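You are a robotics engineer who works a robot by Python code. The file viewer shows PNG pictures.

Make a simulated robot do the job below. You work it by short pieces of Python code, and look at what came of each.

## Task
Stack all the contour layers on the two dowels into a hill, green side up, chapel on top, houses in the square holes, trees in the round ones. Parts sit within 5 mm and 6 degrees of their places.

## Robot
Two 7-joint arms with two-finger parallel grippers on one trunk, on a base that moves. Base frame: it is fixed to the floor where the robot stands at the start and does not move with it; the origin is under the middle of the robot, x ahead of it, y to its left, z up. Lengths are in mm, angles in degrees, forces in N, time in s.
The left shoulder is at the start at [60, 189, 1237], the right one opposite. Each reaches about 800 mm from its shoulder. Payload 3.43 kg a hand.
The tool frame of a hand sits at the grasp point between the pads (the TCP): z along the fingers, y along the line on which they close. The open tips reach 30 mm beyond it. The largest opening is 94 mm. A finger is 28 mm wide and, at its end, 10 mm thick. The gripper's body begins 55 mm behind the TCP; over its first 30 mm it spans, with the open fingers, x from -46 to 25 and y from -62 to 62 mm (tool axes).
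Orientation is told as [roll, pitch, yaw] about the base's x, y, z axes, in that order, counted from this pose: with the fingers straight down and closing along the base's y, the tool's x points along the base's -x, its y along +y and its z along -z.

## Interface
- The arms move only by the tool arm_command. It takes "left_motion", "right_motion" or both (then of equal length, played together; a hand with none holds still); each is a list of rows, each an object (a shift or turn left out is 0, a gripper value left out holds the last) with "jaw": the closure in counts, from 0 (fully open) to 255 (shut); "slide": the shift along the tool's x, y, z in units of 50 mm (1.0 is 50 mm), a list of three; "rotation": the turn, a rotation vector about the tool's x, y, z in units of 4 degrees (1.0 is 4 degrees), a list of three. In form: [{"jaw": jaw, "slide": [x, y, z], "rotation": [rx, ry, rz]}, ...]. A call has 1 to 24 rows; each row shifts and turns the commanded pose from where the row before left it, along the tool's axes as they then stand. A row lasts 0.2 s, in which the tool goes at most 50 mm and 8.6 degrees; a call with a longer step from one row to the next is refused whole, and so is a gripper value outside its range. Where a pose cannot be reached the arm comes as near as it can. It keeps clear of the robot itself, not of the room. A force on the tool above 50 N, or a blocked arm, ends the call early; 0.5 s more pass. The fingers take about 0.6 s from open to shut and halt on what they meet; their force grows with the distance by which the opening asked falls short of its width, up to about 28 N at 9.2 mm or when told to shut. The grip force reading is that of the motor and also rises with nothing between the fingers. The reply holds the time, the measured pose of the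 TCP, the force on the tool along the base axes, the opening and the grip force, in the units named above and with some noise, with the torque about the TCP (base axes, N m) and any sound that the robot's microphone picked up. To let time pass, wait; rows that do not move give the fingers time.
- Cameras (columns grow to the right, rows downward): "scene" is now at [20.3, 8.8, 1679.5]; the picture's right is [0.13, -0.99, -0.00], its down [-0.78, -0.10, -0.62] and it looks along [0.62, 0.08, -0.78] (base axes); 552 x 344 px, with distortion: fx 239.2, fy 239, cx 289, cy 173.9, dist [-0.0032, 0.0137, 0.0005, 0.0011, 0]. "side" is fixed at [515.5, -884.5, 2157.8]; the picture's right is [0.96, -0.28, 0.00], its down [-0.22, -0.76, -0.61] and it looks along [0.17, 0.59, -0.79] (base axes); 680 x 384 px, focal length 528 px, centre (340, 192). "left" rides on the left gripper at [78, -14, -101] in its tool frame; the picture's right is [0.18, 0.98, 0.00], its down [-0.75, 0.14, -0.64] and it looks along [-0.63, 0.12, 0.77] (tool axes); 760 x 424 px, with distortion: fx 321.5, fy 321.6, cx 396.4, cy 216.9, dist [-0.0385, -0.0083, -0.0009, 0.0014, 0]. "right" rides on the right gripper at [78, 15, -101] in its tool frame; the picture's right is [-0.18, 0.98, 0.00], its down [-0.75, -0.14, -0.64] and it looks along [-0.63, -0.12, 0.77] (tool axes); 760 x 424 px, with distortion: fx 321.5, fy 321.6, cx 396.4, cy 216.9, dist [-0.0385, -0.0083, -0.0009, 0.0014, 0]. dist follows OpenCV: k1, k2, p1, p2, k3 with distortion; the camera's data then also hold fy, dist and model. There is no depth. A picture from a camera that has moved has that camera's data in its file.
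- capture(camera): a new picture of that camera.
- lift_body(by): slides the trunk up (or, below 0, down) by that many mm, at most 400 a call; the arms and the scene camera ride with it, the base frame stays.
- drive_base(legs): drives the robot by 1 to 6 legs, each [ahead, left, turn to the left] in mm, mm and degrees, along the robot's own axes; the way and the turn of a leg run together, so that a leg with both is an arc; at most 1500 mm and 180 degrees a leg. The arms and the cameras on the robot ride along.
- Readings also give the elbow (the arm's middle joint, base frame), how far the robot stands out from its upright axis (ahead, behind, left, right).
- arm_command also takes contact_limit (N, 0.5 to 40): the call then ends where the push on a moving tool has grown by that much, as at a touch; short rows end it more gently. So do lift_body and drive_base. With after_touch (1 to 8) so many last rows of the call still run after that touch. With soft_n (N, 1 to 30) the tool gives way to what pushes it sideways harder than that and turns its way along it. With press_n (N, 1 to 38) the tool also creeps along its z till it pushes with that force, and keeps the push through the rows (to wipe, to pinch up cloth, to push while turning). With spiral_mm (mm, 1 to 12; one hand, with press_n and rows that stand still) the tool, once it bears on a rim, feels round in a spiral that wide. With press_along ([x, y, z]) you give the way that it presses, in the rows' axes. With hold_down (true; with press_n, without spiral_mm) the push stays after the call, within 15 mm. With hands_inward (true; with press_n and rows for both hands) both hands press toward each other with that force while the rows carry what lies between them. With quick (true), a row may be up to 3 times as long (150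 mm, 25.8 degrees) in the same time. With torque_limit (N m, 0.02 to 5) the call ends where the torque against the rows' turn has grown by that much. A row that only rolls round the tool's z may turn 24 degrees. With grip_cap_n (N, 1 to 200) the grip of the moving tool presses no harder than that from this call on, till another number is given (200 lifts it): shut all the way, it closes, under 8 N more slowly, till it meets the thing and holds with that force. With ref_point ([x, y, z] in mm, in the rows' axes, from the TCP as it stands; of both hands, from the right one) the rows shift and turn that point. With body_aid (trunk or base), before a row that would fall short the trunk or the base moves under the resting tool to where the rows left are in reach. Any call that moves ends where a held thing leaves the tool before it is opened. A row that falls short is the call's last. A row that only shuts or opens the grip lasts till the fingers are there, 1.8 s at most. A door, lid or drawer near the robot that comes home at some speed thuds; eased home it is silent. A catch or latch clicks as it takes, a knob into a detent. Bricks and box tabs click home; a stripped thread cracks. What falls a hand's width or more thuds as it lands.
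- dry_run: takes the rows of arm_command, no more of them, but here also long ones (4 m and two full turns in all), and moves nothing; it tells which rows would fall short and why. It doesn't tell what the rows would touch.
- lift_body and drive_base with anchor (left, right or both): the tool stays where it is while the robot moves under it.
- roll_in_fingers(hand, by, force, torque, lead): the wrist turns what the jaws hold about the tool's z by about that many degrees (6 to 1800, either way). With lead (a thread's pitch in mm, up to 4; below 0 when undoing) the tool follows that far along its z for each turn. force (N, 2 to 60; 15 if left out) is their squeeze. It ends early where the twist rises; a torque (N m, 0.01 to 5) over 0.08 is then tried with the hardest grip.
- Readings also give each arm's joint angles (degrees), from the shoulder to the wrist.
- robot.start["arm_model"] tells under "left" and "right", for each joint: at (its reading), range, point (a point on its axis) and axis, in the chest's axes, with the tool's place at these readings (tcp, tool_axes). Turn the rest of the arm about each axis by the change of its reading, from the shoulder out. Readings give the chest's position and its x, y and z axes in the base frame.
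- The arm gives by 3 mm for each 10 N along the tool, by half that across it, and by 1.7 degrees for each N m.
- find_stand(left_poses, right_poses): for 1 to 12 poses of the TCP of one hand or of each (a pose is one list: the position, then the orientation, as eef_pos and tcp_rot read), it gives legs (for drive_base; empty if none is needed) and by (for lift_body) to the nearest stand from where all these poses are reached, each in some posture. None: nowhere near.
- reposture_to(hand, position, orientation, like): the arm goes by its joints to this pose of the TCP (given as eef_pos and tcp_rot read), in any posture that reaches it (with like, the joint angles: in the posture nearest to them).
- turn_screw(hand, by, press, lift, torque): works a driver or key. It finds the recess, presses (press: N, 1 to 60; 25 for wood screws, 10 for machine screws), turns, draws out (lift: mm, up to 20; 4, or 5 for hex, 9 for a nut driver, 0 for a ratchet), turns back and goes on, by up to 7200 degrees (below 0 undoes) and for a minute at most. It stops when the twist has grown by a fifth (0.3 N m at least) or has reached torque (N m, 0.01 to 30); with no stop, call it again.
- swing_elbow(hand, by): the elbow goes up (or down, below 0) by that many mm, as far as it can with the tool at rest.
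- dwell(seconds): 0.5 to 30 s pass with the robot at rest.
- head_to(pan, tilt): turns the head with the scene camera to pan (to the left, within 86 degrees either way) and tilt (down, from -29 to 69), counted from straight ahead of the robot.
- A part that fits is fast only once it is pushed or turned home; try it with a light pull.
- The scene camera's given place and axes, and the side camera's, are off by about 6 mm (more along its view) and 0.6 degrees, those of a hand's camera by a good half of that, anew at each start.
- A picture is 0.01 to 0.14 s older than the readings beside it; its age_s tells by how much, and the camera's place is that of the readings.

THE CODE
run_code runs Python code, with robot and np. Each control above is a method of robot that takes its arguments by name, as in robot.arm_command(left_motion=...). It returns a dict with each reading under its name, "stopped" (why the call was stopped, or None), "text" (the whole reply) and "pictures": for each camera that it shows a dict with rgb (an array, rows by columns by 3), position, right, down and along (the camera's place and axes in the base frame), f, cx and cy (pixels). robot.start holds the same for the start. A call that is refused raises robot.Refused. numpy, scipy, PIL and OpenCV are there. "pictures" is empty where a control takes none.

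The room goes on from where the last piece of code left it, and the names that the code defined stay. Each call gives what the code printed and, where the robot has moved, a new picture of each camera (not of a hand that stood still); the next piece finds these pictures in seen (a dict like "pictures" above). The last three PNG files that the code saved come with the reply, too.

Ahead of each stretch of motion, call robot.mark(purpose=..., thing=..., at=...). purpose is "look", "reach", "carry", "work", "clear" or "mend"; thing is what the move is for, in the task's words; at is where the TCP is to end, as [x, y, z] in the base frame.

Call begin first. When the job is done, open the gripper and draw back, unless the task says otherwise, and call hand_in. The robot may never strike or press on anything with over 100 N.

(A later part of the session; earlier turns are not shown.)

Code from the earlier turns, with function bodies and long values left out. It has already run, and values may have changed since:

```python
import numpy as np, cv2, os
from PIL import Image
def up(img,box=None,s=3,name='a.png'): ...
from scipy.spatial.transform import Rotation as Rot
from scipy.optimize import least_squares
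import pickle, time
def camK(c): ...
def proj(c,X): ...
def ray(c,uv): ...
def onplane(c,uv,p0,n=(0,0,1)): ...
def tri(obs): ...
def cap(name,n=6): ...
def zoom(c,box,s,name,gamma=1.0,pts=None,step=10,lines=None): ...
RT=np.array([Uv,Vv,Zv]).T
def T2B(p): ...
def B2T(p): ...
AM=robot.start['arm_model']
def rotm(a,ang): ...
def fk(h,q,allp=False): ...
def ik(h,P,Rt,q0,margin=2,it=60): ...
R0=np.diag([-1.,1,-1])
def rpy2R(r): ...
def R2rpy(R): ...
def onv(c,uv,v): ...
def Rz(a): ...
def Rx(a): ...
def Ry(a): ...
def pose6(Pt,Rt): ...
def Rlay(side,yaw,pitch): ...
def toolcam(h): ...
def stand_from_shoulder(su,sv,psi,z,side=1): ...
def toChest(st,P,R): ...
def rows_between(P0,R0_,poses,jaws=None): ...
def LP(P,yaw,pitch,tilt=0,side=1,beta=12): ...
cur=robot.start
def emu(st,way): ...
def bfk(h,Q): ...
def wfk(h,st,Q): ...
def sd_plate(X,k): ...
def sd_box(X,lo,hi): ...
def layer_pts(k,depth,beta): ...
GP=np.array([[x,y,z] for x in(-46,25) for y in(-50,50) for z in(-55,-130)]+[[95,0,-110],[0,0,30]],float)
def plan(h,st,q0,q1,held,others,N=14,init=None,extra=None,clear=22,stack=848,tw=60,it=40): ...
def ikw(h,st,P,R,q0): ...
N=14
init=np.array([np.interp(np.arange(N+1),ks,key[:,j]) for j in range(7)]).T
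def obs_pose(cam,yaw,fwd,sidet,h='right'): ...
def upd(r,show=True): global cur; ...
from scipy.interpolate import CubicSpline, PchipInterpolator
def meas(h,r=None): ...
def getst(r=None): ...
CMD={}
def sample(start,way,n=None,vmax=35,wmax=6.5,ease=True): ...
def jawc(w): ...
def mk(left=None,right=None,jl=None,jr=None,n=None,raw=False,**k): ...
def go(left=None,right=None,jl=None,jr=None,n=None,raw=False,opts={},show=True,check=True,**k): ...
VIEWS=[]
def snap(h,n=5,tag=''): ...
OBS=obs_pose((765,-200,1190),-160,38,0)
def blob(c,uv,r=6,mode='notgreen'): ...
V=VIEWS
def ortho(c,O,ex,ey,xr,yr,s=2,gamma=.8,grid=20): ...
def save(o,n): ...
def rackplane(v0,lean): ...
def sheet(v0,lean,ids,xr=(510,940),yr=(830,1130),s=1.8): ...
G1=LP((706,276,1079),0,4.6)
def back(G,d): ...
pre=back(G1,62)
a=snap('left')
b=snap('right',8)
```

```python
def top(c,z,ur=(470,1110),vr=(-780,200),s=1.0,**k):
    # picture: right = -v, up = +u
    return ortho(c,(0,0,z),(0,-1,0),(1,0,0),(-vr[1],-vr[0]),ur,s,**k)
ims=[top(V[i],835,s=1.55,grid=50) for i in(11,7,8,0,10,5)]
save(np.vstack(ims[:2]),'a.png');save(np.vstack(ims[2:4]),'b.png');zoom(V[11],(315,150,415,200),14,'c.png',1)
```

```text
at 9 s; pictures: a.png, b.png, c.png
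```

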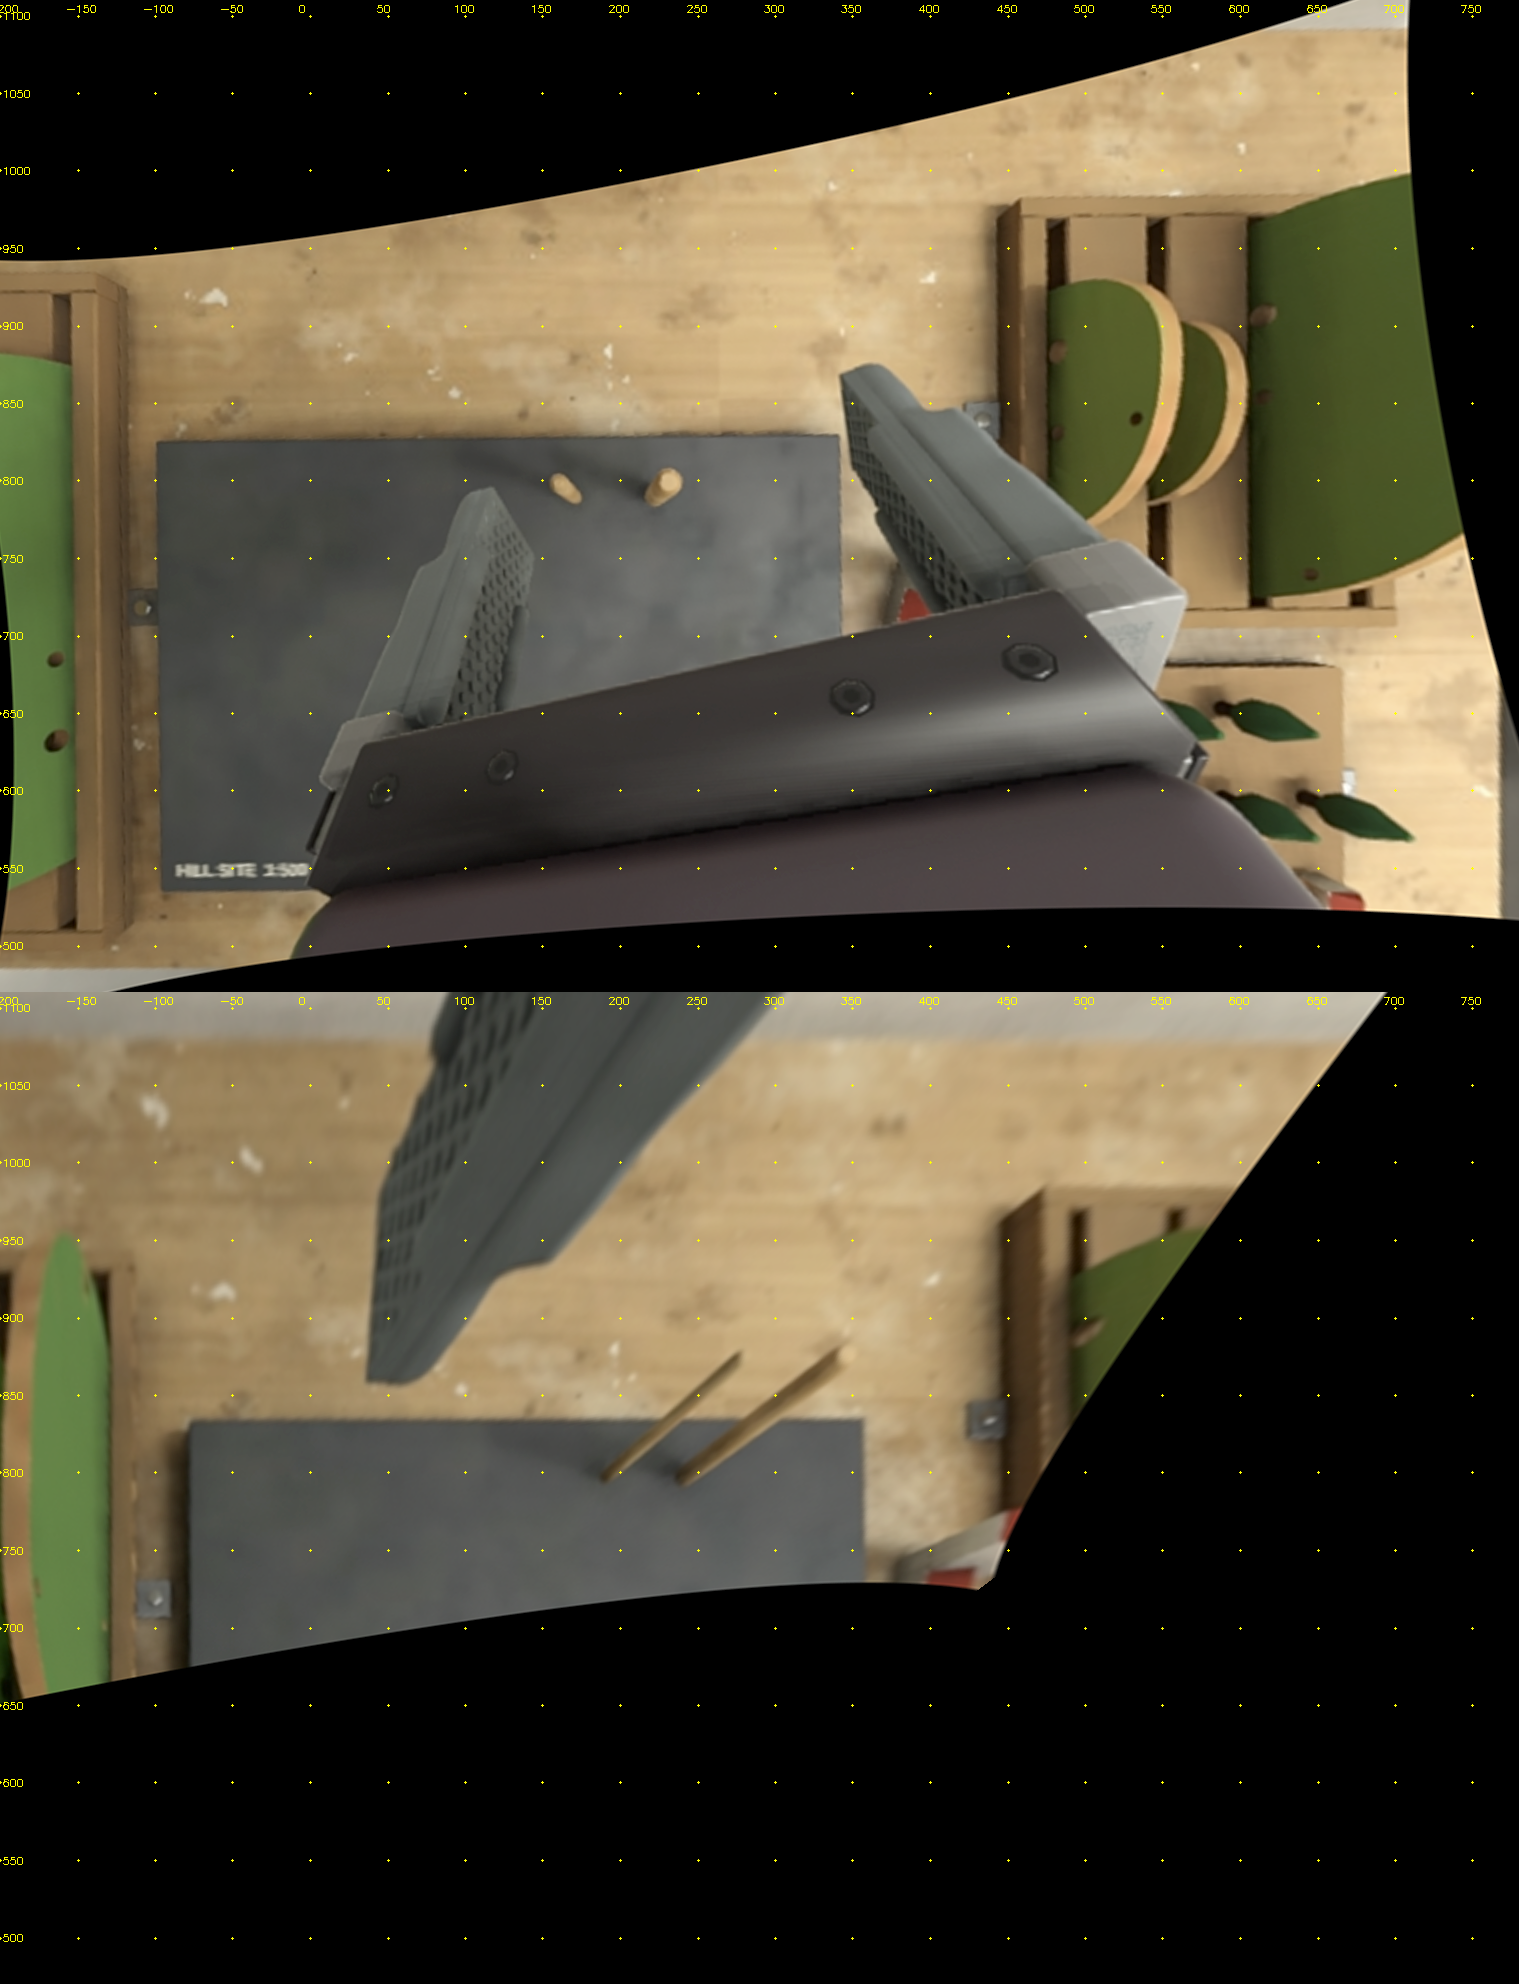

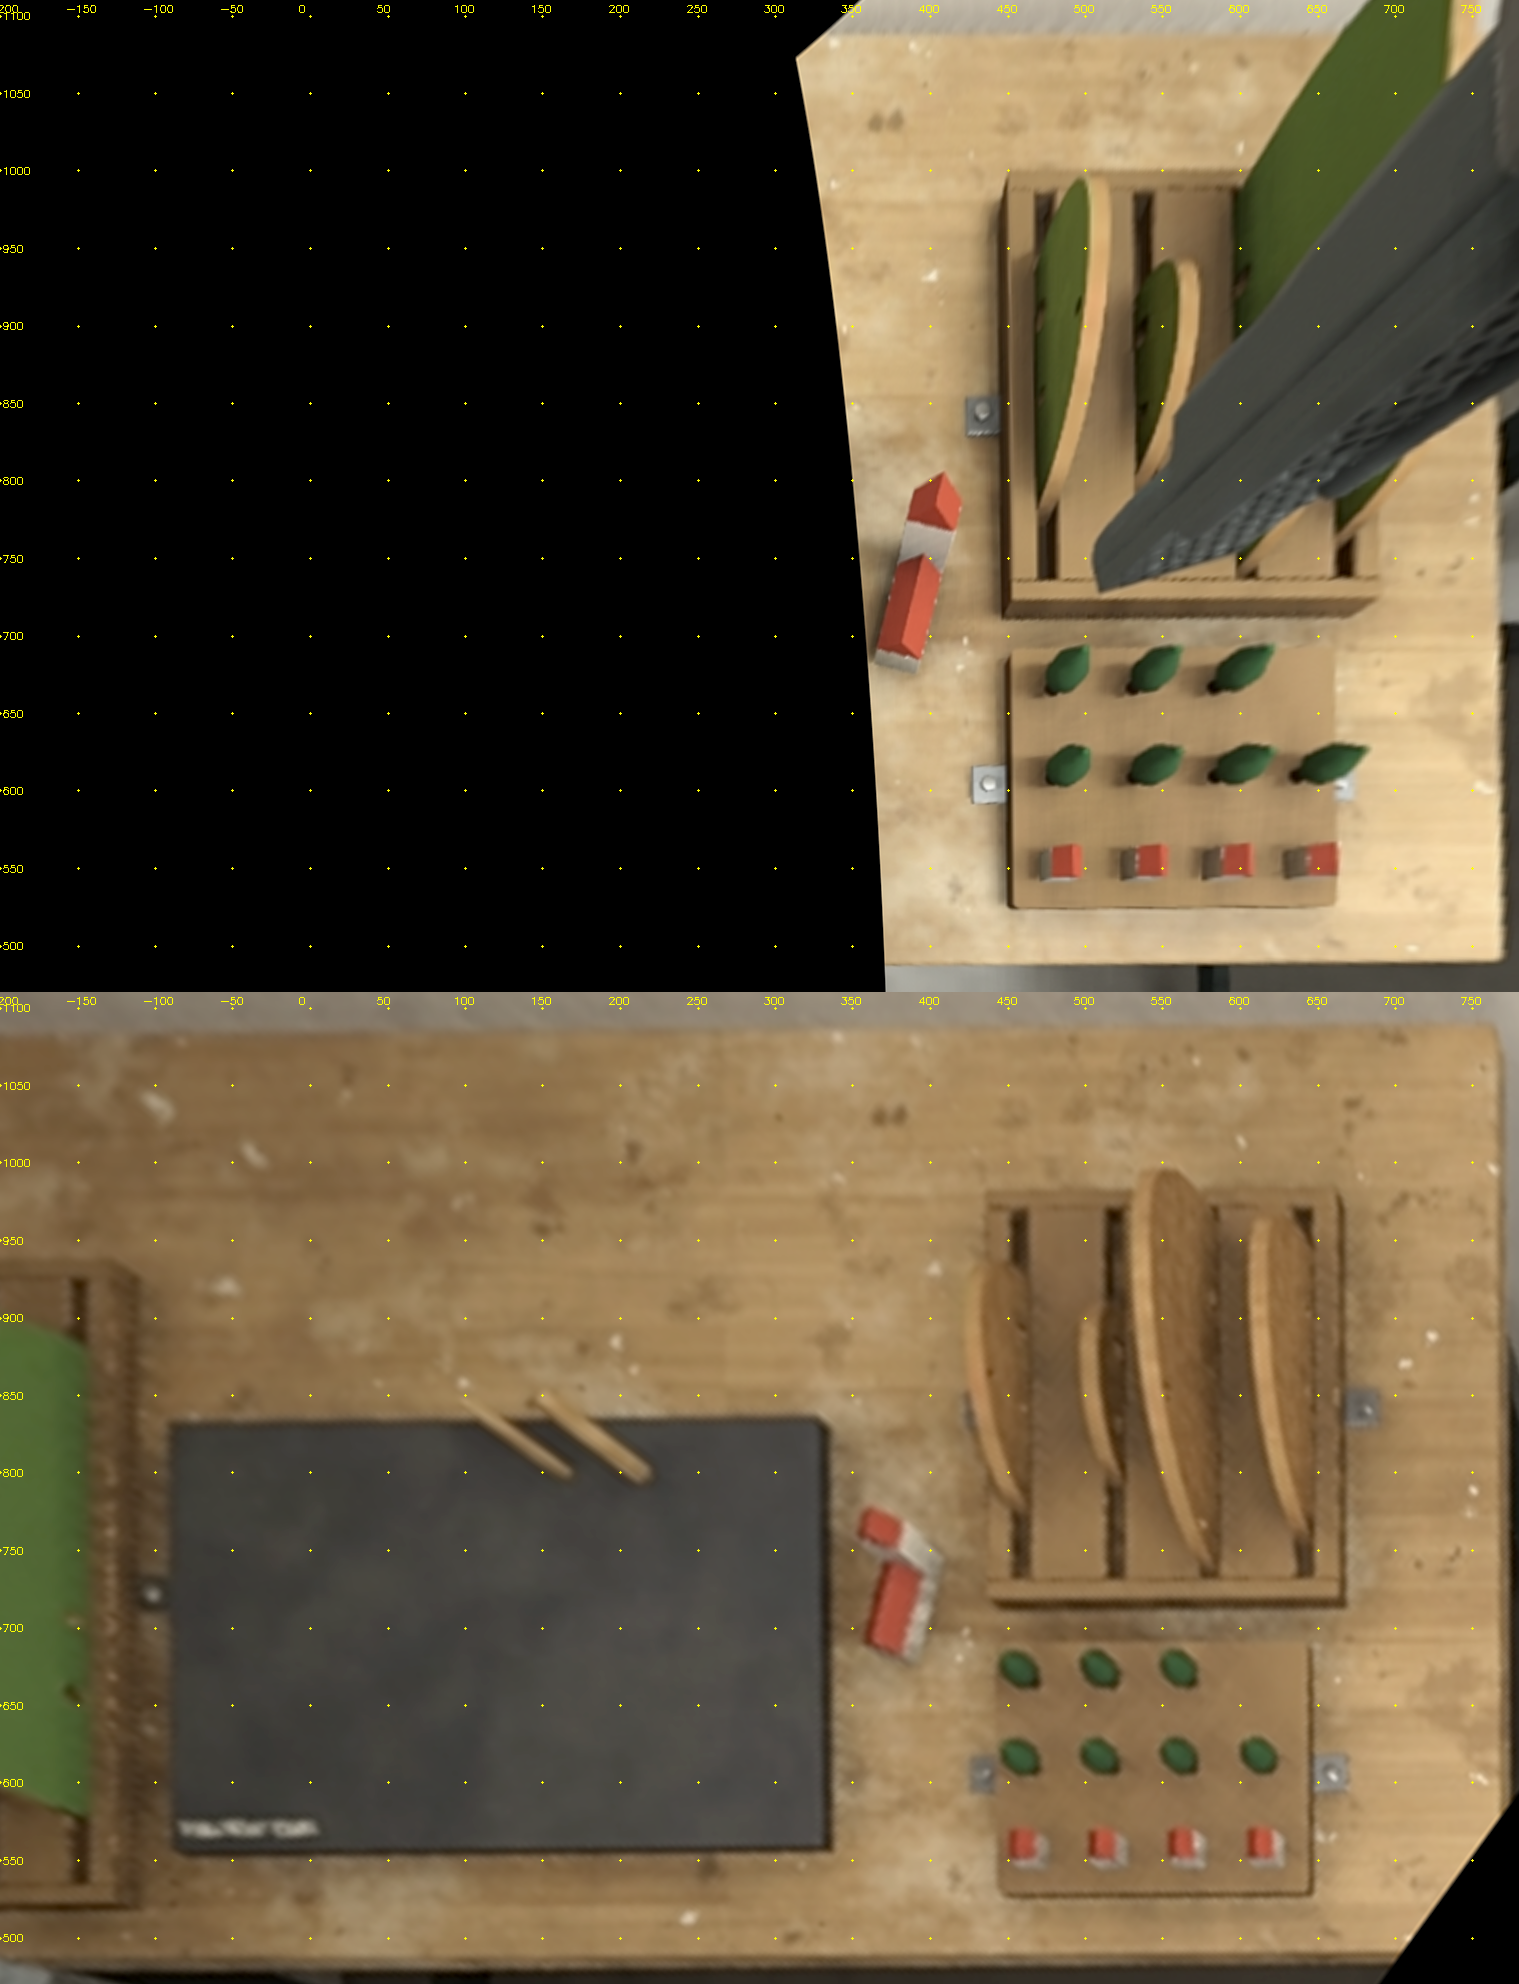

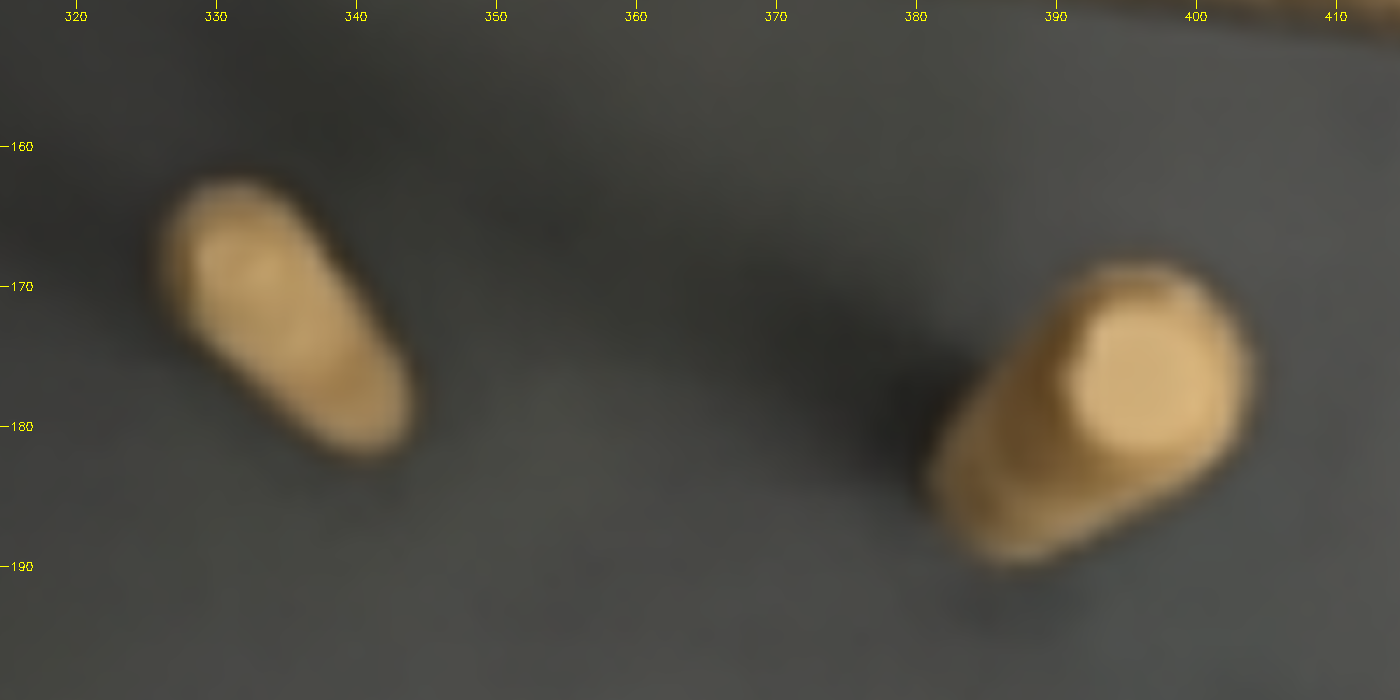

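```python
def orth(R): U,_,Vt=np.linalg.svd(R);return U@Vt
def unit(v): v=np.array(v,float);return v/np.linalg.norm(v)
def nominal(h):
    s=-1 if h=='left' else 1
    # mean given mount over all views
    Rs=[];ps=[]
    for c in VIEWS:
        if c['name']==h and 'meas' in c:
            K,d,R,p=camK(c);P,Rt=c['meas'];Rs.append(Rt.T@RT.T@R.T);ps.append(Rt.T@(B2T(p)-P))
    return np.mean(ps,0),orth(np.mean(Rs,0)),np.std(ps,0)
for h in('left','right'): print(h,nominal(h)[0],nominal(h)[2],nominal(h)[1].T.round(4).tolist())
NOM={h:(np.array([78,-14 if h=='left' else 15,-101.]),nominal(h)[1]) for h in('left','right')}
def toolpose(c):
    h=c['name'];K,d,R,p=camK(c);Rt1=RT.T@R.T@NOM[h][1].T;P2,Rt2=c['meas']
    P3,Rt3,_=wfk(h,c['st'],[c['q']])
    Rt=orth(Rt1+Rt2);P1=B2T(p)-Rt@NOM[h][0]
    return (P1+P2)/2,Rt,P3[0]-(P1+P2)/2,P1-P2
for c in VIEWS:
    if 'meas' in c:
        P,Rt,d3,d12=toolpose(c);print(c['id'],c['name'],'fk-',d3,'cam-tcp',d12,'cmd',(P-c['cmd'][0]) if 'cmd' in c else '')
MOUNT={k:np.zeros(6) for k in('left','right','scene','side')};DV={}
def camT(c,mount=None,dv=None):
    # corrected camera, in base frame dict form
    h=c['name'];m=MOUNT[h] if mount is None else mount;e=DV.get(c['id'],np.zeros(6)) if dv is None else dv
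    if '_b' not in c:
        if h in NOM:
            P,Rt,_,_=toolpose(c);c['_b']=(P+Rt@NOM[h][0],Rt@NOM[h][1],Rt)
        else:
            K,d,R,p=camK(c);c['_b']=(B2T(p),RT.T@R.T,RT.T@R.T)
    p,Rc,Rm=c['_b'];p=p+Rm@m[:3]+e[:3];Rc=Rot.from_rotvec(np.radians(e[3:]+Rm@m[3:])).as_matrix()@Rc
    o=dict(c);o['position']=T2B(p);o['right'],o['down'],o['along']=(RT@Rc).T;return o
def projT(c,X): return proj(camT(c),T2B(X))
def planeT(c,uv,p0,n=(0,0,1)): return B2T(onplane(camT(c),uv,T2B((0,0,p0) if np.isscalar(p0) else p0),T2B(n)))
def triT(o): X,e=tri([(camT(V[i]),uv) for i,uv in o]);return B2T(X),e
SPOTS=[(920,58),(855,-96),(881,-195),(930,-400),(866,-208),(882,-25),(870,-80),(990,-338),(1015,-600),(1035,100),(1000,38),(680,-420),(602,-755),(512,-244),(789,-750),(871,-707),(888,-724),(498,-740),(1065,-572),(1080,-390),(697,-423),(505,124),(630,110)]
PTS={('s',i):np.array([u,v,835.]) for i,(u,v) in enumerate(SPOTS)};OBSV={}
def findspots(c,win=9,zt=835):
    cc=camT(c);n=0
    for i in range(len(SPOTS)):
        X=PTS[('s',i)];K,d,R,p=camK(cc);Y=(T2B(X)-p)@R.T
        if Y[2]<0 or np.hypot(Y[0],Y[1])>1.5*Y[2]: continue
        uv=proj(cc,T2B(X))[0]
        if not(8<uv[0]<c['rgb'].shape[1]-8 and 8<uv[1]<c['rgb'].shape[0]-8): continue
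        o=ortho(cc,X,(1,0,0),(0,1,0),(-24,24),(-24,24),2,1,0).astype(np.float32)
        wood=((o[...,0]-o[...,2])>12)&(o[...,0]>o[...,1]*1.04)
        if wood.mean()<.7: continue
        g=cv2.GaussianBlur(o[...,2],(0,0),2)-cv2.GaussianBlur(o[...,2],(0,0),12);yy,xx=np.mgrid[:96,:96];xs=xx/2-24;ys=24-yy/2
        gm=np.where(np.hypot(xs,ys)<win,g,-99);j=np.unravel_index(gm.argmax(),g.shape)
        if gm[j]<9 or np.hypot(xs[j],ys[j])>win-1: continue
        nn,lab=cv2.connectedComponents((g>.45*gm[j]).astype(np.uint8));m=lab==lab[j]
        if m.sum()>700: continue
        w=(g-.45*gm[j])*m;Xn=X+np.array([(w*xs).sum(),(w*ys).sum(),0])/w.sum()
        OBSV[(c['id'],('s',i))]=proj(cc,T2B(Xn))[0];n+=1
    return n
for c in VIEWS:
    if c['name']!='scene': print(c['id'],findspots(c),end='; ')
def addpt(name,o):
    PTS[name]=triT(o)[0]
    for i,uv in o: OBSV[(i,name)]=np.array(uv,float)
addpt('bFR',[(0,(308.2,262.3)),(3,(642.5,241.2))])
addpt('bBR',[(0,(382.2,216.3)),(3,(652,322)),(11,(494,163.3)),(7,(71,69.3))])
addpt('bFL',[(0,(236,173)),(2,(502,125.5)),(11,(73.5,376))])
addpt('bBL',[(0,(305.5,137)),(11,(90.3,111.2)),(7,(354,112.5))])
addpt('thick',[(0,(350.8,178)),(3,(746.8,338.5)),(11,(396.2,176.4)),(7,(91,94))])
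addpt('thin',[(11,(331.8,168.3)),(7,(132.3,99.3))])
addpt('L1tree',[(2,(736.2,270.2)),(5,(749.2,221)),(7,(614.95,123.3)),(0,(218.5,77))])
addpt('L3thick',[(2,(536,182)),(5,(523.6,142)),(11,(19.7,282.3)),(0,(252.5,147.8))])
addpt('L3thin',[(7,(404.8,31.5)),(11,(21.3,234.8)),(0,(264.3,142))])
from scipy.sparse import lil_matrix
def BA(verbose=True,sig=.5):
    global ZT
    keys=[k for k in OBSV if sum(1 for j in OBSV if j[1]==k[1])>=2];pn=sorted({k[1] for k in keys},key=str);vs=sorted({k[0] for k in keys});cams=list(MOUNT)
    x0=np.r_[np.concatenate([MOUNT[k] for k in cams]),np.concatenate([DV.get(i,np.zeros(6)) for i in vs]),np.concatenate([PTS[p] for p in pn]),ZT]
    byv={i:([pn.index(k[1]) for k in keys if k[0]==i],np.array([OBSV[k] for k in keys if k[0]==i])) for i in vs}
    tab=np.array([isinstance(p,tuple) for p in pn])
    def un(x): return dict(zip(cams,x[:24].reshape(4,6))),dict(zip(vs,x[24:24+6*len(vs)].reshape(-1,6))),x[24+6*len(vs):-1].reshape(-1,3)
    def res(x,raw=False):
        M,D,X=un(x);r=[]
        for i in vs:
            e=(proj(camT(V[i],M[V[i]['name']],D[i]),T2B(X[byv[i][0]]))-byv[i][1]);r.append(e)
        if raw: return r
        e=np.concatenate(r)/sig;n2=(e**2).sum(1,keepdims=True)+1e-9;e=e*np.sqrt(4*np.log1p(n2/4)/n2)
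        return np.r_[e.ravel(),np.concatenate([M[k]/(np.r_[[2.2]*3,[.25]*3] if k in NOM else np.r_[[5]*3,[.45]*3]) for k in cams]),np.concatenate([D[i]/np.r_[[.55]*3,[.08]*3] for i in vs]),(X[tab,2]-x[-1])/.1,EXTRA(M,dict(zip(pn,X)),x[-1])]
    s=least_squares(res,x0,max_nfev=25);M,D,X=un(s.x);MOUNT.update(M);DV.update(D);PTS.update(zip(pn,X));ZT=s.x[-1]
    if verbose:
        print('ZT',round(ZT,1));sd=np.sqrt(np.diag(np.linalg.inv(s.jac.T@s.jac)))
        for j,k in enumerate(cams): print(k,MOUNT[k].round(2).tolist(),'sd',sd[6*j:6*j+6].round(2).tolist())
        for i,e in zip(vs,res(s.x,True)): print(i,V[i]['name'],np.linalg.norm(e,axis=1).round(1).tolist())
        for p in pn:
            if not isinstance(p,tuple): print(p,PTS[p])
EXTRA=lambda M,X,zt:np.zeros(0)
ZT=835.;BA()
```

```text
left [  77.1  -13.5 -100.1] [0.6 1.1 0.9] [[0.1828, 0.9832, 0.0011], [-0.7535, 0.1408, -0.6422], [-0.6315, 0.1166, 0.7666]]
right [ 78.1  14.9 -99.9] [0.5 0.4 0.3] [[-0.1841, 0.9829, 0.0005], [-0.7536, -0.1408, -0.6421], [-0.631, -0.1186, 0.7667]]
2 left fk- [-2.2  1.2  0.2] cam-tcp [ 1.9  1.6 -2.2] cmd 
3 right fk- [-1.7  1.2  1.2] cam-tcp [-1.  -0.  -1.5] cmd 
5 left fk- [-1.   0.9  0.1] cam-tcp [-0.  -0.5 -0. ] cmd 
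6 right fk- [-0.6  1.   1.1] cam-tcp [-0.1 -0.4 -1.2] cmd 
7 left fk- [-2.1  1.3  1.5] cam-tcp [ 1.7  1.  -0.7] cmd [-0.   0.1 -0.6]
8 right fk- [-0.5  3.1  1.2] cam-tcp [ 0.7 -0.4 -0.8] cmd [-1.5 -0.   0.2]
10 left fk- [-0.8  0.4  0.4] cam-tcp [ 0.7 -0.6  0. ] cmd [-1.2  1.4  0.9]
11 right fk- [-0.8  1.   0.4] cam-tcp [ 0.4 -0.1 -0.6] cmd [-0.8  1.   0.6]
0 20; 2 2; 3 0; 5 7; 6 0; 7 9; 8 7; 10 7; 11 13; ZT 840.5
left [-2.95, 3.24, -0.11, 0.21, -0.17, -0.15] sd [1.26, 1.25, 1.57, 0.1, 0.12, 0.09]
right [2.24, 2.06, -0.84, 0.03, -0.13, 0.21] sd [0.99, 0.99, 1.62, 0.09, 0.1, 0.1]
scene [0.0, 0.0, -0.0, -0.0, 0.0, 0.0] sd [5.0, 5.0, 5.0, 0.45, 0.45, 0.45]
side [0.11, -0.3, -3.56, 0.17, -0.14, 0.12] sd [3.83, 3.75, 2.92, 0.15, 0.15, 0.12]
0 side [0.1, 0.1, 0.1, 0.0, 0.1, 0.3, 0.1, 0.3, 0.1, 0.4, 1.7, 0.2, 0.3, 0.2, 0.1, 0.2, 0.4, 0.2, 0.1, 0.4, 0.7, 0.3, 0.7, 0.1, 0.2, 0.2]
2 left [0.4, 0.1, 0.4, 0.1, 0.4]
3 right [0.1, 0.4, 0.2]
5 left [0.2, 0.1, 0.5, 0.2, 0.4, 0.1, 0.3, 0.3, 0.1]
7 left [0.2, 0.1, 0.1, 0.1, 0.1, 0.5, 0.2, 0.1, 0.2, 0.3, 0.1, 0.3, 1.5, 0.1, 0.4]
8 right [0.2, 0.1, 0.2, 0.2, 0.2, 0.1, 0.1]
10 left [0.0, 0.1, 0.1, 0.1, 0.1, 0.5, 0.2]
11 right [0.1, 0.0, 0.1, 0.2, 0.1, 0.2, 0.2, 0.2, 0.1, 0.3, 0.1, 0.2, 0.1, 0.4, 0.3, 0.1, 0.3, 0.4, 0.3, 0.4]
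L1tree [ 638.2  276.2 1078. ]
L3thick [645.5 133.  869.7]
L3thin [692.8 133.7 868.7]
bBL [823.   82.4 857.3]
bBR [ 825.6 -332.9  858.5]
bFL [549.5  80.5 858.3]
bFR [ 554.5 -333.1  857.3]
thick [ 788.9 -221.3  953. ]
thin [ 788.8 -173.2  949.8]
at 9 s; pictures: none, as the robot has not moved
```

```python
def toolC(h,m=None):
    m=MOUNT[h] if m is None else m;c=dict(V[2] if h=='left' else V[3]);c['position']=NOM[h][0]+m[:3]
    c['right'],c['down'],c['along']=(Rot.from_rotvec(np.radians(m[3:])).as_matrix()@NOM[h][1]).T;return c
SCR={'left':[(179.7,277.7),(281,291.5),(507.3,317.7),(587.7,326.2),(162,240.3),(599,297.3)],'right':[(205.8,336.5),(278.3,330.5),(481.3,309.7),(573.7,298.7),(194,308.7),(595.5,262.5)]}
def scr(h,m): return onplane(toolC(h,m),SCR[h],(25,0,0),(1,0,0))
for h in SCR: print(h,scr(h,MOUNT[h])[:,1:].round(1).tolist())
def EXTRA(M,X,zt):
    a=scr('left',M['left']);b=scr('right',M['right']);r=[]
    for s in(a,b): r+=[(s[0,1]+s[3,1])/.4,(s[1,1]+s[2,1])/.4,(s[4,1]+s[5,1])/.6,(s[0,2]-s[3,2])/.3,(s[1,2]-s[2,2])/.3,((s[4,2]+s[5,2])/2+55)/1.5]
    r+=list((a-b)[:4,1:].ravel()/.4)
    zb=[X[k][2] for k in('bBL','bBR','bFL','bFR')];r+=list((np.array(zb)-np.mean(zb))/.2)
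    return np.array(r)
BA()
for h in SCR: print(h,scr(h,MOUNT[h])[:,1:].round(1).tolist())
c=V[10]
# L1's rim in the last left picture: green edge and back edge
G=np.array([(419,2),(412,50),(403,100),(390,150),(380,185)]);Bk=np.array([(450,2),(438,50),(424,100),(407,150),(393,185)])
out=np.array([(600,1079),(630,1087),(680,1086),(720,1080),(760,1069),(800,1048)])
for v0 in(276,284):
    X=np.c_[out[:,0]+4,v0+(out[:,1]-1078)*.09,out[:,1]];print(projT(c,X).round(0).tolist())
print(planeT(c,G,1084),planeT(c,Bk,1084))
```

```text
left [[-40.3, -66.0], [-22.6, -66.1], [20.4, -66.2], [38.0, -66.2], [-47.6, -58.1], [44.7, -58.3]]
right [[-36.0, -66.2], [-18.7, -66.3], [23.1, -66.4], [40.2, -66.3], [-43.2, -58.3], [47.6, -58.6]]
ZT 838.6
left [-3.25, 4.41, 2.01, 0.22, -0.18, -0.19] sd [0.6, 0.21, 0.99, 0.07, 0.1, 0.08]
right [3.37, 0.05, 0.59, -0.05, -0.18, 0.12] sd [0.66, 0.24, 0.99, 0.07, 0.09, 0.08]
scene [-0.0, -0.0, -0.0, -0.0, 0.0, -0.0] sd [5.0, 5.0, 5.0, 0.45, 0.45, 0.45]
side [-0.84, -0.33, -4.41, 0.16, -0.11, 0.09] sd [3.74, 3.74, 2.74, 0.15, 0.15, 0.12]
0 side [0.1, 0.0, 0.1, 0.1, 0.1, 0.4, 0.2, 0.4, 0.1, 0.4, 2.3, 0.2, 0.2, 0.3, 0.1, 0.2, 0.5, 0.2, 0.3, 0.4, 0.7, 0.4, 0.6, 0.2, 0.2, 0.3]
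2 left [0.3, 0.1, 0.4, 0.1, 0.4]
3 right [0.2, 0.4, 0.3]
5 left [0.2, 0.1, 0.5, 0.1, 0.4, 0.1, 0.2, 0.3, 0.1]
7 left [0.2, 0.0, 0.0, 0.3, 0.1, 0.6, 0.2, 0.2, 0.2, 0.3, 0.3, 0.2, 1.3, 0.2, 0.4]
8 right [0.3, 0.1, 0.1, 0.2, 0.1, 0.1, 0.1]
10 left [0.1, 0.2, 0.0, 0.0, 0.2, 0.6, 0.2]
11 right [0.2, 0.1, 0.1, 0.1, 0.1, 0.2, 0.3, 0.2, 0.1, 0.3, 0.1, 0.2, 0.1, 0.3, 0.4, 0.1, 0.2, 0.4, 0.3, 0.4]
L1tree [ 638.8  277.5 1076. ]
L3thick [646.2 134.3 867.8]
L3thin [693.5 134.8 866.9]
bBL [823.5  83.3 856.1]
bBR [ 826.8 -332.1  856.2]
bFL [550.   81.9 856.2]
bFR [ 553.9 -333.1  856.1]
thick [ 789.8 -219.9  951.4]
thin [ 789.7 -171.6  948.3]
left [[-38.9, -64.1], [-21.3, -64.2], [21.5, -64.2], [38.9, -64.3], [-46.2, -56.3], [45.6, -56.4]]
right [[-38.9, -64.1], [-21.2, -64.2], [21.3, -64.3], [38.9, -64.2], [-46.1, -56.1], [46.4, -56.4]]
[[439.0, -130.0], [418.0, -17.0], [394.0, 103.0], [382.0, 157.0], [375.0, 189.0], [371.0, 202.0]]
[[464.0, -123.0], [440.0, -11.0], [410.0, 107.0], [396.0, 160.0], [386.0, 191.0], [380.0, 204.0]]
[[ 640.8  278.6 1084. ]
 [ 658.9  279.9 1084. ]
 [ 682.7  280.7 1084. ]
 [ 714.2  279.7 1084. ]
 [ 743.1  278.2 1084. ]] [[ 638.2  289.9 1084. ]
 [ 656.4  290.4 1084. ]
 [ 680.2  290.4 1084. ]
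 [ 711.6  288.8 1084. ]
 [ 740.7  286.  1084. ]]
at 9 s; pictures: none, as the robot has not moved
```

```python
def sync(h,c,k=.7):
    P,Rt,_,_=toolpose(c);P=P+DV.get(c['id'],np.zeros(6))[:3]*.5
    dR=Rot.from_matrix(Rt@CMD[h][1].T).as_rotvec();CMD[h]=(CMD[h][0]+k*(P-CMD[h][0]),Rot.from_rotvec(k*dR).as_matrix()@CMD[h][1])
sync('left',V[10]);sync('right',V[11])
G1=LP((710,282.6,1076),0,5.6)
robot.mark(purpose='reach',thing='largest contour layer',at=list(T2B(G1[0])))
w=sample(CMD['left'],[back(G1,35),G1],vmax=18)
r=go(w+[G1,G1],jl=[None]*(len(w)-1)+[jawc(30),255,255],raw=True)
a=snap('left');print(a['id'])
```

```text
t 11.6 stopped: None
  left [ 710.2  281.7 1076.4] [ -6.  -12.1   1.5] F [-1.5 -0.1  0.7] T [-0.01, -0.07, 0.0] w 14.2 28.4 q [34.5, 44.8, 5.2, 80.0, 13.4, 40.0, -23.1]
  right [ 764.2 -211.2 1063.4] [  15.2   35.4 -155.1] F [-0.  -0.4 -0.1] T [-0.01, -0.02, 0.03] w 94.2 0.0 q [-16.3, 73.0, -4.5, 46.6, 5.0, 26.8, 152.5]
  > left joints allow a turn about the tool's z of: [150.0, -190.0]
  chest [62.8, 49.2, 1236.9]
   left rows 8 meas-cmd [ 0.2 -0.9  0.4] [-0.27, -0.16, 0.25]
12
at 12 s; pictures: scene, left, side
```

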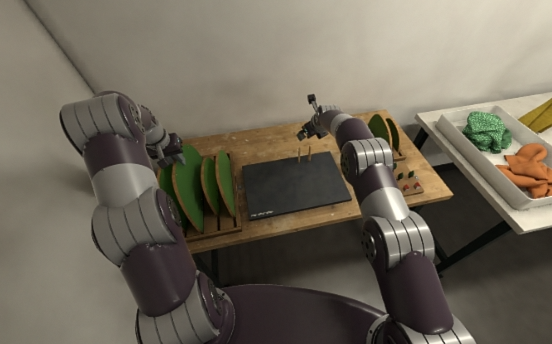

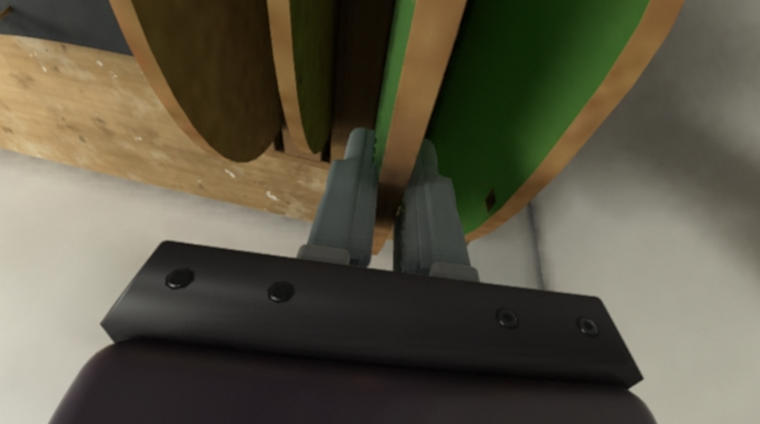

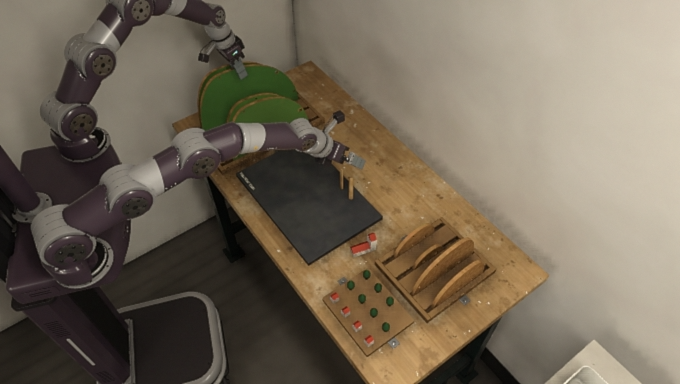

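```python
print(onplane(toolC('left'),[(377,200),(400,205),(377,250),(394,255)],(14,0,0),(1,0,0)))
# k: (u min, u apex, u max, v mid-plane at z=866, top z, side)
RACK={1:(536,660,915,261,1086,1),2:(553,670,893,322,1057,1),3:(572,675,874,139,1030,1),4:(600,690,862,200,1002,1),5:(730,860,955,-592,992,-1),6:(755,865,938,-653,960,-1),7:(768,855,920,-470,935,-1),8:(785,850,895,-531,908,-1)}
ZB=846
def sd_plate(X,k):
    u0,ua,u1,v,top,sd=RACK[k];b=top-ZB
    du=X[...,0]-ua;dz=np.maximum(X[...,2]-ZB,0);a=np.where(du<0,ua-u0,u1-ua)
    rho=(np.abs(du/a)**2.4+(dz/b)**2.4)**(1/2.4)+1e-9
    d=np.hypot(du,dz)*(1-1/rho); dv=np.abs(X[...,1]-v-sd*.1*(X[...,2]-866))-5
    return np.where(d>0,np.hypot(d,np.maximum(dv,0)),np.maximum(dv,d))
def layer_world(k):
    u0,ua,u1,v,top,sd=RACK[k];b=top-ZB;t=np.linspace(0,np.pi,13);cs=np.cos(t)
    us=np.r_[ua+np.where(cs<0,ua-u0,u1-ua)*np.sign(cs)*np.abs(cs)**.83,np.linspace(u0,u1,13)[1:-1],np.linspace(u0,u1,9)[1:-1]*.9+.1*ua,np.linspace(u0,u1,6)[1:-1]*.7+.3*ua]
    zs=np.r_[ZB+b*np.abs(np.sin(t))**.83,np.full(11,ZB),np.full(7,ZB+.3*b),np.full(4,ZB+.65*b)]
    return np.c_[us,v+sd*.1*(zs-866),zs]
def intool(G,X): return (np.array(X,float)-G[0])@G[1]
def sd_caps(X,a,b,r):
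    ab=b-a;t=np.clip(((X-a)@ab)/(ab@ab),0,1);return np.linalg.norm(X-a-t[...,None]*ab,axis=-1)-r
def other_arm(h):
    P,R,J=wfk(h,getst(),[cur[h+'_joint angles']]);J=J[0];G=CMD[h]
    def f(X):
        Y=(X-G[0])@G[1]
        return np.minimum.reduce([sd_box(Y,(-16,-64,-55),(16,64,30)),sd_box(Y,(-46,-52,-135),(28,52,-55)),sd_box(Y,(0,-5,-150),(100,35,-95)),sd_caps(X,J[5],J[6],48),sd_caps(X,J[4],J[5],48),sd_caps(X,J[3],J[4],62),sd_caps(X,J[2],J[3],62),sd_caps(X,J[1],J[2],62)])-8
    return f
DOW=np.array([[789.8,-219.9],[789.7,-171.8]]);DTOP=951.;BTOP=856.
def rackframe(k,uth,lean=5.7):
    sd=RACK[k][5];l=np.radians(lean);ey=np.array([0,sd*np.sin(l),np.cos(l)]);ex=np.array([sd*1.,0,0])
    return np.array([uth,RACK[k][3]+.2*sd,868.]),np.array([ex,ey,np.cross(ex,ey)]).T
RF=np.array([[0,1,0],[-1,0,0],[0,0,1.]]).T
def placepose(LT,z,tilt=0,du=0,dv=0,yaw=0):
    # LT: layer frame in the tool; z: mid-plane height at the holes; tilt>0: front edge higher
    R=Rz(yaw)@Ry(tilt)@RF;p=np.array([DOW[0,0]+du,DOW[0,1]+dv,z]);Rt=R@LT[1].T
    return p-Rt@LT[0],Rt
def frame_in_tool(G,F): return intool(G,F[0]),G[1].T@F[1]
LT=frame_in_tool(G1,rackframe(1,629));print(LT[0],LT[1].round(2).tolist())
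H=placepose(LT,966,0);print(H[0],H[1].round(2).tolist())
st=getst();up1=(G1[0]+rackframe(1,629)[1][:,1]*32,G1[1])
qa,e=ikw('left',st,*up1,cur['left_joint angles']);qb,e2=ikw('left',st,*placepose(LT,975,1),[-55,80,30,70,70,-85,80]);print(qa,e,qb,e2)
held=intool(G1,layer_world(1));oa=other_arm('right')
Q,Pp,Rp,D=plan('left',st,qa,qb,held,[2,3,4],N,init,extra=[oa],it=60)
for i in range(N+1): print(Q[i],Pp[i],(Rp[i][:,2]*100).round(0),(Rp[i][:,1]*100).round(0),round(D[2*i]))
print(D.min())
```

```text
[[ 14.   -4.7 -18.8]
 [ 14.    2.6 -19.6]
 [ 14.   -3.6 -40.2]
 [ 14.    1.  -41.2]]
[122.7  -1.  187.7] [[-0.98, -0.21, -0.0], [0.0, 0.0, -1.0], [0.21, -0.98, -0.0]]
[ 580.7 -138.9  965.4] [[0.21, -0.0, 0.98], [-0.98, 0.0, 0.21], [-0.0, -1.0, -0.0]]
[ 34.7  42.9   3.4  79.4  11.8  44.5 -21.7] 0.00421829077663392 [-43.   71.9  24.5  68.6  75.8 -85.3  75.2] 0.0028019090816440995
[ 34.7  42.9   3.4  79.4  11.8  44.5 -21.7] [ 710.   285.8 1107.8] [ 21. -10. -97.] [  0. 100. -10.] 29
[40.1 24.9 11.2 76.8 27.4 47.2 16.2] [ 715.2  297.9 1236.5] [ 46. -19. -87.] [-66.  57. -48.] 13
[39.8 12.5 20.7 73.  22.6 43.4 44.8] [ 710.5  309.1 1295.7] [ 58.  -7. -81.] [-79.  20. -58.] 92
[37.4  2.3 32.  73.4 11.3 31.4 66.1] [ 706.2  320.  1303.4] [ 66.  10. -75.] [-75.   2. -66.] 76
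[36.  -6.1 44.4 78.9  1.7 10.8 78.5] [ 703.1  326.1 1277.1] [ 76.  21. -62.] [-63.  -0. -78.] 44
[ 35.5 -10.3  56.   85.7   0.3 -14.9  82.7] [ 696.2  321.1 1233.4] [ 86.  24. -45.] [-46.  -0. -89.] 42
[ 32.   -9.2  65.4  91.    6.3 -41.2  84.1] [ 679.9  300.3 1185.7] [ 92.  27. -28.] [-28.  -4. -96.] 56
[ 22.8  -2.3  71.7  93.7  18.5 -66.1  87.2] [ 653.   263.8 1141.1] [ 93.  33. -14.] [-11.  -9. -99.] 72
[  8.1  10.   74.4  93.2  35.  -87.8  93.6] [ 614.3  214.1 1103.5] [92. 39. -1.] [   3.   -8. -100.] 40
[  -8.8   24.8   73.5   90.9   51.4 -102.2  100.6] [ 568.8  156.  1072.9] [93. 36. 11.] [ 12.  -2. -99.] 26
[ -25.3   37.8   69.7   89.4   62.9 -107.3  104.5] [ 527.6   94.5 1044.4] [96. 24. 16.] [ 15.   5. -99.] 42
[ -38.2   48.3   62.8   88.3   67.2 -107.1  103.2] [ 501.    31.9 1017.4] [99.  8. 15.] [ 14.  10. -99.] 22
[ -44.8   56.4   52.6   85.1   68.2 -103.2   96.5] [500.5 -30.7 996.6] [99.  2. 13.] [ 13.  12. -98.] 21
[-45.3  63.4  39.6  78.4  71.2 -94.5  87.3] [531.1 -85.7 981.8] [99. 10.  7.] [   6.    7. -100.] 17
[-43.   71.9  24.5  68.6  75.8 -85.3  75.2] [ 580.7 -138.9  978. ] [98. 21. -2.] [  -2.   -0. -100.] 36
1.0861460495317612
at 12 s; pictures: none, as the robot has not moved
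```

```python
def plan(h,st,q0,q1,held,others,N=16,init=None,extra=None,clear=22,stack=856,tw=60,it=60,sub=2,stackbox=((555,-325),(815,70))):
    rg=np.array(AM[h]['range']);pts=GP if held is None else np.r_[GP,held]
    s=np.linspace(0,1,N+1)[:,None]
    if init is None: Q=np.array(q0)*(1-s)+np.array(q1)*s
    else:
        init=np.array(init,float);Q=np.array([np.interp(s[:,0],np.linspace(0,1,len(init)),init[:,j]) for j in range(7)]).T;Q=Q+(q0-Q[0])*(1-s)+(q1-Q[-1])*s
    M=sub*N+1;ti=np.arange(M)/sub;i0=np.minimum(ti.astype(int),N-1);fr=(ti-i0)[:,None]
    ramp=np.minimum(1,np.minimum(np.arange(M),np.arange(M)[::-1])/(1.5*sub)+.3)[None,:,None]
    def parts(Q):
        Qd=Q[i0]*(1-fr)+Q[i0+1]*fr
        P,R,J=wfk(h,st,Qd);X=np.einsum('nij,kj->nki',R,pts)+P[:,None]
        D=[sd_plate(X,k) for k in others]
        D+=[sd_box(X,(490,-760,800),(1090,440,864))+6,sd_box(X,(783,-227,840),(797,-167,952))+5,sd_box(X,(*stackbox[0],840),(*stackbox[1],stack)),570-X[...,1],1140-X[...,0]]
        Xc=(X-st[0])@st[1];D+=[sd_box(Xc,(-200,-265,-900),(170,265,-95))-10,sd_box(Xc,(-20,-265,-100),(140,265,200))-10]
        if extra: D+=[f(X) for f in extra]
        return Qd,P,R,J,np.array(D)
    def res(x):
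        Qq=np.r_[[q0],x.reshape(-1,7),[q1]];Qd,P,R,J,D=parts(Qq)
        Pk=P[::sub];Zk=R[::sub].reshape(N+1,9);dP=np.diff(Pk,1,axis=0);dZ=np.diff(Zk,1,axis=0)
        r=[np.diff(Qq,2,axis=0).ravel()*.8,np.diff(Qq,1,axis=0).ravel()*.3,np.diff(Pk,2,axis=0).ravel()*.4,dP.ravel()*.12,np.diff(Zk,2,axis=0).ravel()*40,dZ.ravel()*22,
           np.maximum(np.linalg.norm(dP,axis=1)-58,0),np.maximum(np.linalg.norm(dZ,axis=1)-.27,0)*200,
           np.maximum(clear*ramp-D,0).max(2).ravel()*2,np.maximum(clear*ramp-D,0).sum((0,2))*.3,
           Qd[:,4]*np.exp(-(Qd[:,5]/22)**4)*1.2,
           np.maximum(rg[:,0]+[8,18,8,8,8,8,8]-Qd,0).ravel()*2,np.maximum(Qd-rg[:,1]+8,0).ravel()*2]
        if held is not None:
            g=np.einsum('nji,j->ni',R,[0,0,-1.]);cm=held.mean(0);cm/=np.linalg.norm(cm)
            r.append(np.maximum(np.abs(g[:,0]*cm[2]-g[:,2]*cm[0])-.2,0)*tw)
        return np.concatenate(r)
    sol=least_squares(res,Q[1:-1].ravel(),max_nfev=it,x_scale=3)
    Q=np.r_[[q0],sol.x.reshape(-1,7),[q1]];Qd,P,R,J,D=parts(Q)
    plan.cost=sol.cost;plan.which=D.min(2).argmin(0)
    return Q,P[::sub],R[::sub],D.min((0,2))
def showplan(Q,Pp,Rp,D,sub=2):
    for i in range(len(Q)): print(Q[i].round(0),Pp[i].round(0),(Rp[i][:,2]*100).round(0),(Rp[i][:,1]*100).round(0),round(D[max(0,sub*i-1):sub*i+1].min()),plan.which[sub*i])
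    print('cost',plan.cost)
init1=[qa,[33,30,3,86,6,44,-8],[31,20,3,92,2,42,5],[27,12,3,97,0,36,22],[21,9,4,101,0,26,42],[14,8,8,106,0,10,60],[6,10,15,110,0,-12,72],[-4,16,22,111,12,-36,78],[-15,28,27,105,32,-56,80],[-30,48,28,90,55,-74,80],qb]
t0=time.time();Q,Pp,Rp,D=plan('left',st,qa,qb,held,[2,3,4],16,init1,extra=[oa]);showplan(Q,Pp,Rp,D);print(time.time()-t0)
```

```text
[ 35.  43.   3.  79.  12.  45. -22.] [ 710.  286. 1108.] [ 21. -10. -97.] [  0. 100. -10.] 20 3
[ 34.  36.  -2.  87.   9.  45. -11.] [ 693.  286. 1164.] [ 25.  -5. -97.] [-15.  98.  -9.] 33 0
[34. 30. -7. 94.  6. 46.  1.] [ 676.  283. 1216.] [ 30.  -1. -95.] [-30.  95. -11.] 22 0
[ 32.  25. -11. 100.   5.  45.  13.] [ 661.  271. 1256.] [ 36.   2. -93.] [-44.  88. -16.] 22 2
[ 30.  21. -15. 107.   4.  42.  26.] [ 650.  253. 1281.] [ 43.   3. -90.] [-57.  79. -24.] 22 1
[ 27.  19. -17. 114.   2.  34.  40.] [ 647.  231. 1284.] [ 51.   4. -86.] [-65.  68. -35.] 22 1
[ 23.  17. -17. 122.   0.  22.  53.] [ 647.  207. 1269.] [ 59.   3. -81.] [-68.  56. -47.] 33 1
[ 20.  17. -15. 129.  -0.   7.  63.] [ 649.  183. 1242.] [ 67.  -0. -74.] [-66.  45. -60.] 43 1
[ 17.  19. -12. 135.   1. -10.  71.] [ 648.  157. 1210.] [ 74.  -4. -67.] [-62.  35. -71.] 52 1
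[ 12.  23.  -7. 139.   7. -29.  75.] [ 645.  131. 1175.] [ 81.  -6. -59.] [-56.  25. -79.] 50 10
[  5.  28.  -1. 139.  16. -47.  77.] [ 638.  102. 1142.] [ 86.  -4. -51.] [-49.  18. -85.] 25 10
[ -5.  35.   5. 137.  27. -62.  79.] [ 627.   73. 1110.] [ 90.   2. -43.] [-42.  16. -89.] 22 10
[-15.  43.  10. 130.  38. -73.  80.] [ 616.   40. 1081.] [ 94.   7. -33.] [-34.  18. -93.] 22 10
[-24.  51.  14. 120.  50. -80.  81.] [ 607.    3. 1054.] [ 97.  11. -22.] [-24.  19. -95.] 22 4
[-31.  58.  18. 106.  60. -84.  80.] [ 598.  -41. 1029.] [ 98.  14. -12.] [-15.  18. -97.] 21 1
[-38.  65.  22.  88.  68. -85.  78.] [ 590.  -89. 1003.] [98. 18. -5.] [ -7.  11. -99.] 22 10
[-43.  72.  24.  69.  76. -85.  75.] [ 581. -139.  978.] [98. 21. -2.] [  -2.   -0. -100.] 27 4
cost 1010.7534860690274
21.036720991134644
at 12 s; pictures: none, as the robot has not moved
```

```python
def jpath(h,st,Q,end=None,vmax=42,wmax=7.5,start=None):
    s=np.linspace(0,1,len(Q));P,R,_=wfk(h,st,CubicSpline(s,Q,bc_type='natural')(np.linspace(0,1,400)));R=np.array([orth(r) for r in R])
    start=start or CMD[h];f=np.linspace(0,1,400)[:,None]
    def fix(P,R,i,T,w): return P+w*(T[0]-P[i]),Rot.from_rotvec(w*Rot.from_matrix(T[1]@R[i].T).as_rotvec()).as_matrix()@R
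    P,R=fix(P,R,0,start,np.clip(1-f*3,0,1))
    if end is not None: P,R=fix(P,R,-1,end,np.clip(f*3-2,0,1))
    Rr=Rot.from_matrix(R);d=np.maximum(np.linalg.norm(np.diff(P,axis=0),axis=1)/vmax,np.degrees((Rr[:-1].inv()*Rr[1:]).magnitude())/wmax);t=np.r_[0,np.cumsum(d)]
    n=int(np.ceil(t[-1]+1.3));w=np.ones(n);w[0]=.55;w[-1]=.4;w[-2]=.8
    idx=np.clip(np.searchsorted(t,np.cumsum(w)/w.sum()*t[-1]-1e-9),0,399)
    return [(P[i],R[i]) for i in idx]
hov=placepose(LT,968,1)
path=jpath('left',st,Q,hov,start=up1);print(len(path))
t2=[placepose(LT,950,1),placepose(LT,880,5)];t2.append(back(t2[-1],42))
print(robot.dry_run(left_motion=rows_between(*CMD['left'],[up1]+path[1::2]+[hov]+t2))['text'])
robot.mark(purpose='carry',thing='largest contour layer',at=list(T2B(hov[0])))
r=go([up1],n=4)
```

```text
22
every row is in reach
t 12.9 stopped: None
  left [ 710.5  286.2 1107.6] [ -5.8 -12.    1.4] F [ 0.9  0.2 -1.4] T [0.01, -0.03, 0.01] w 14.2 28.3 q [34.9, 42.5, 3.6, 79.5, 12.3, 44.5, -22.1]
  right [ 764.4 -211.2 1063.2] [  15.2   35.4 -155.1] F [-0.1  0.1  0.5] T [-0.01, -0.04, 0.02] w 94.2 0.1 q [-16.3, 73.0, -4.5, 46.6, 5.0, 26.8, 152.5]
  > left joints allow a turn about the tool's z of: [150.0, -190.0]
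  chest [63.1, 49.4, 1236.9]
   left rows 4 meas-cmd [ 0.5  0.5 -0.2] [-0.07, -0.06, 0.2]
at 13 s; pictures: scene, left, side
```

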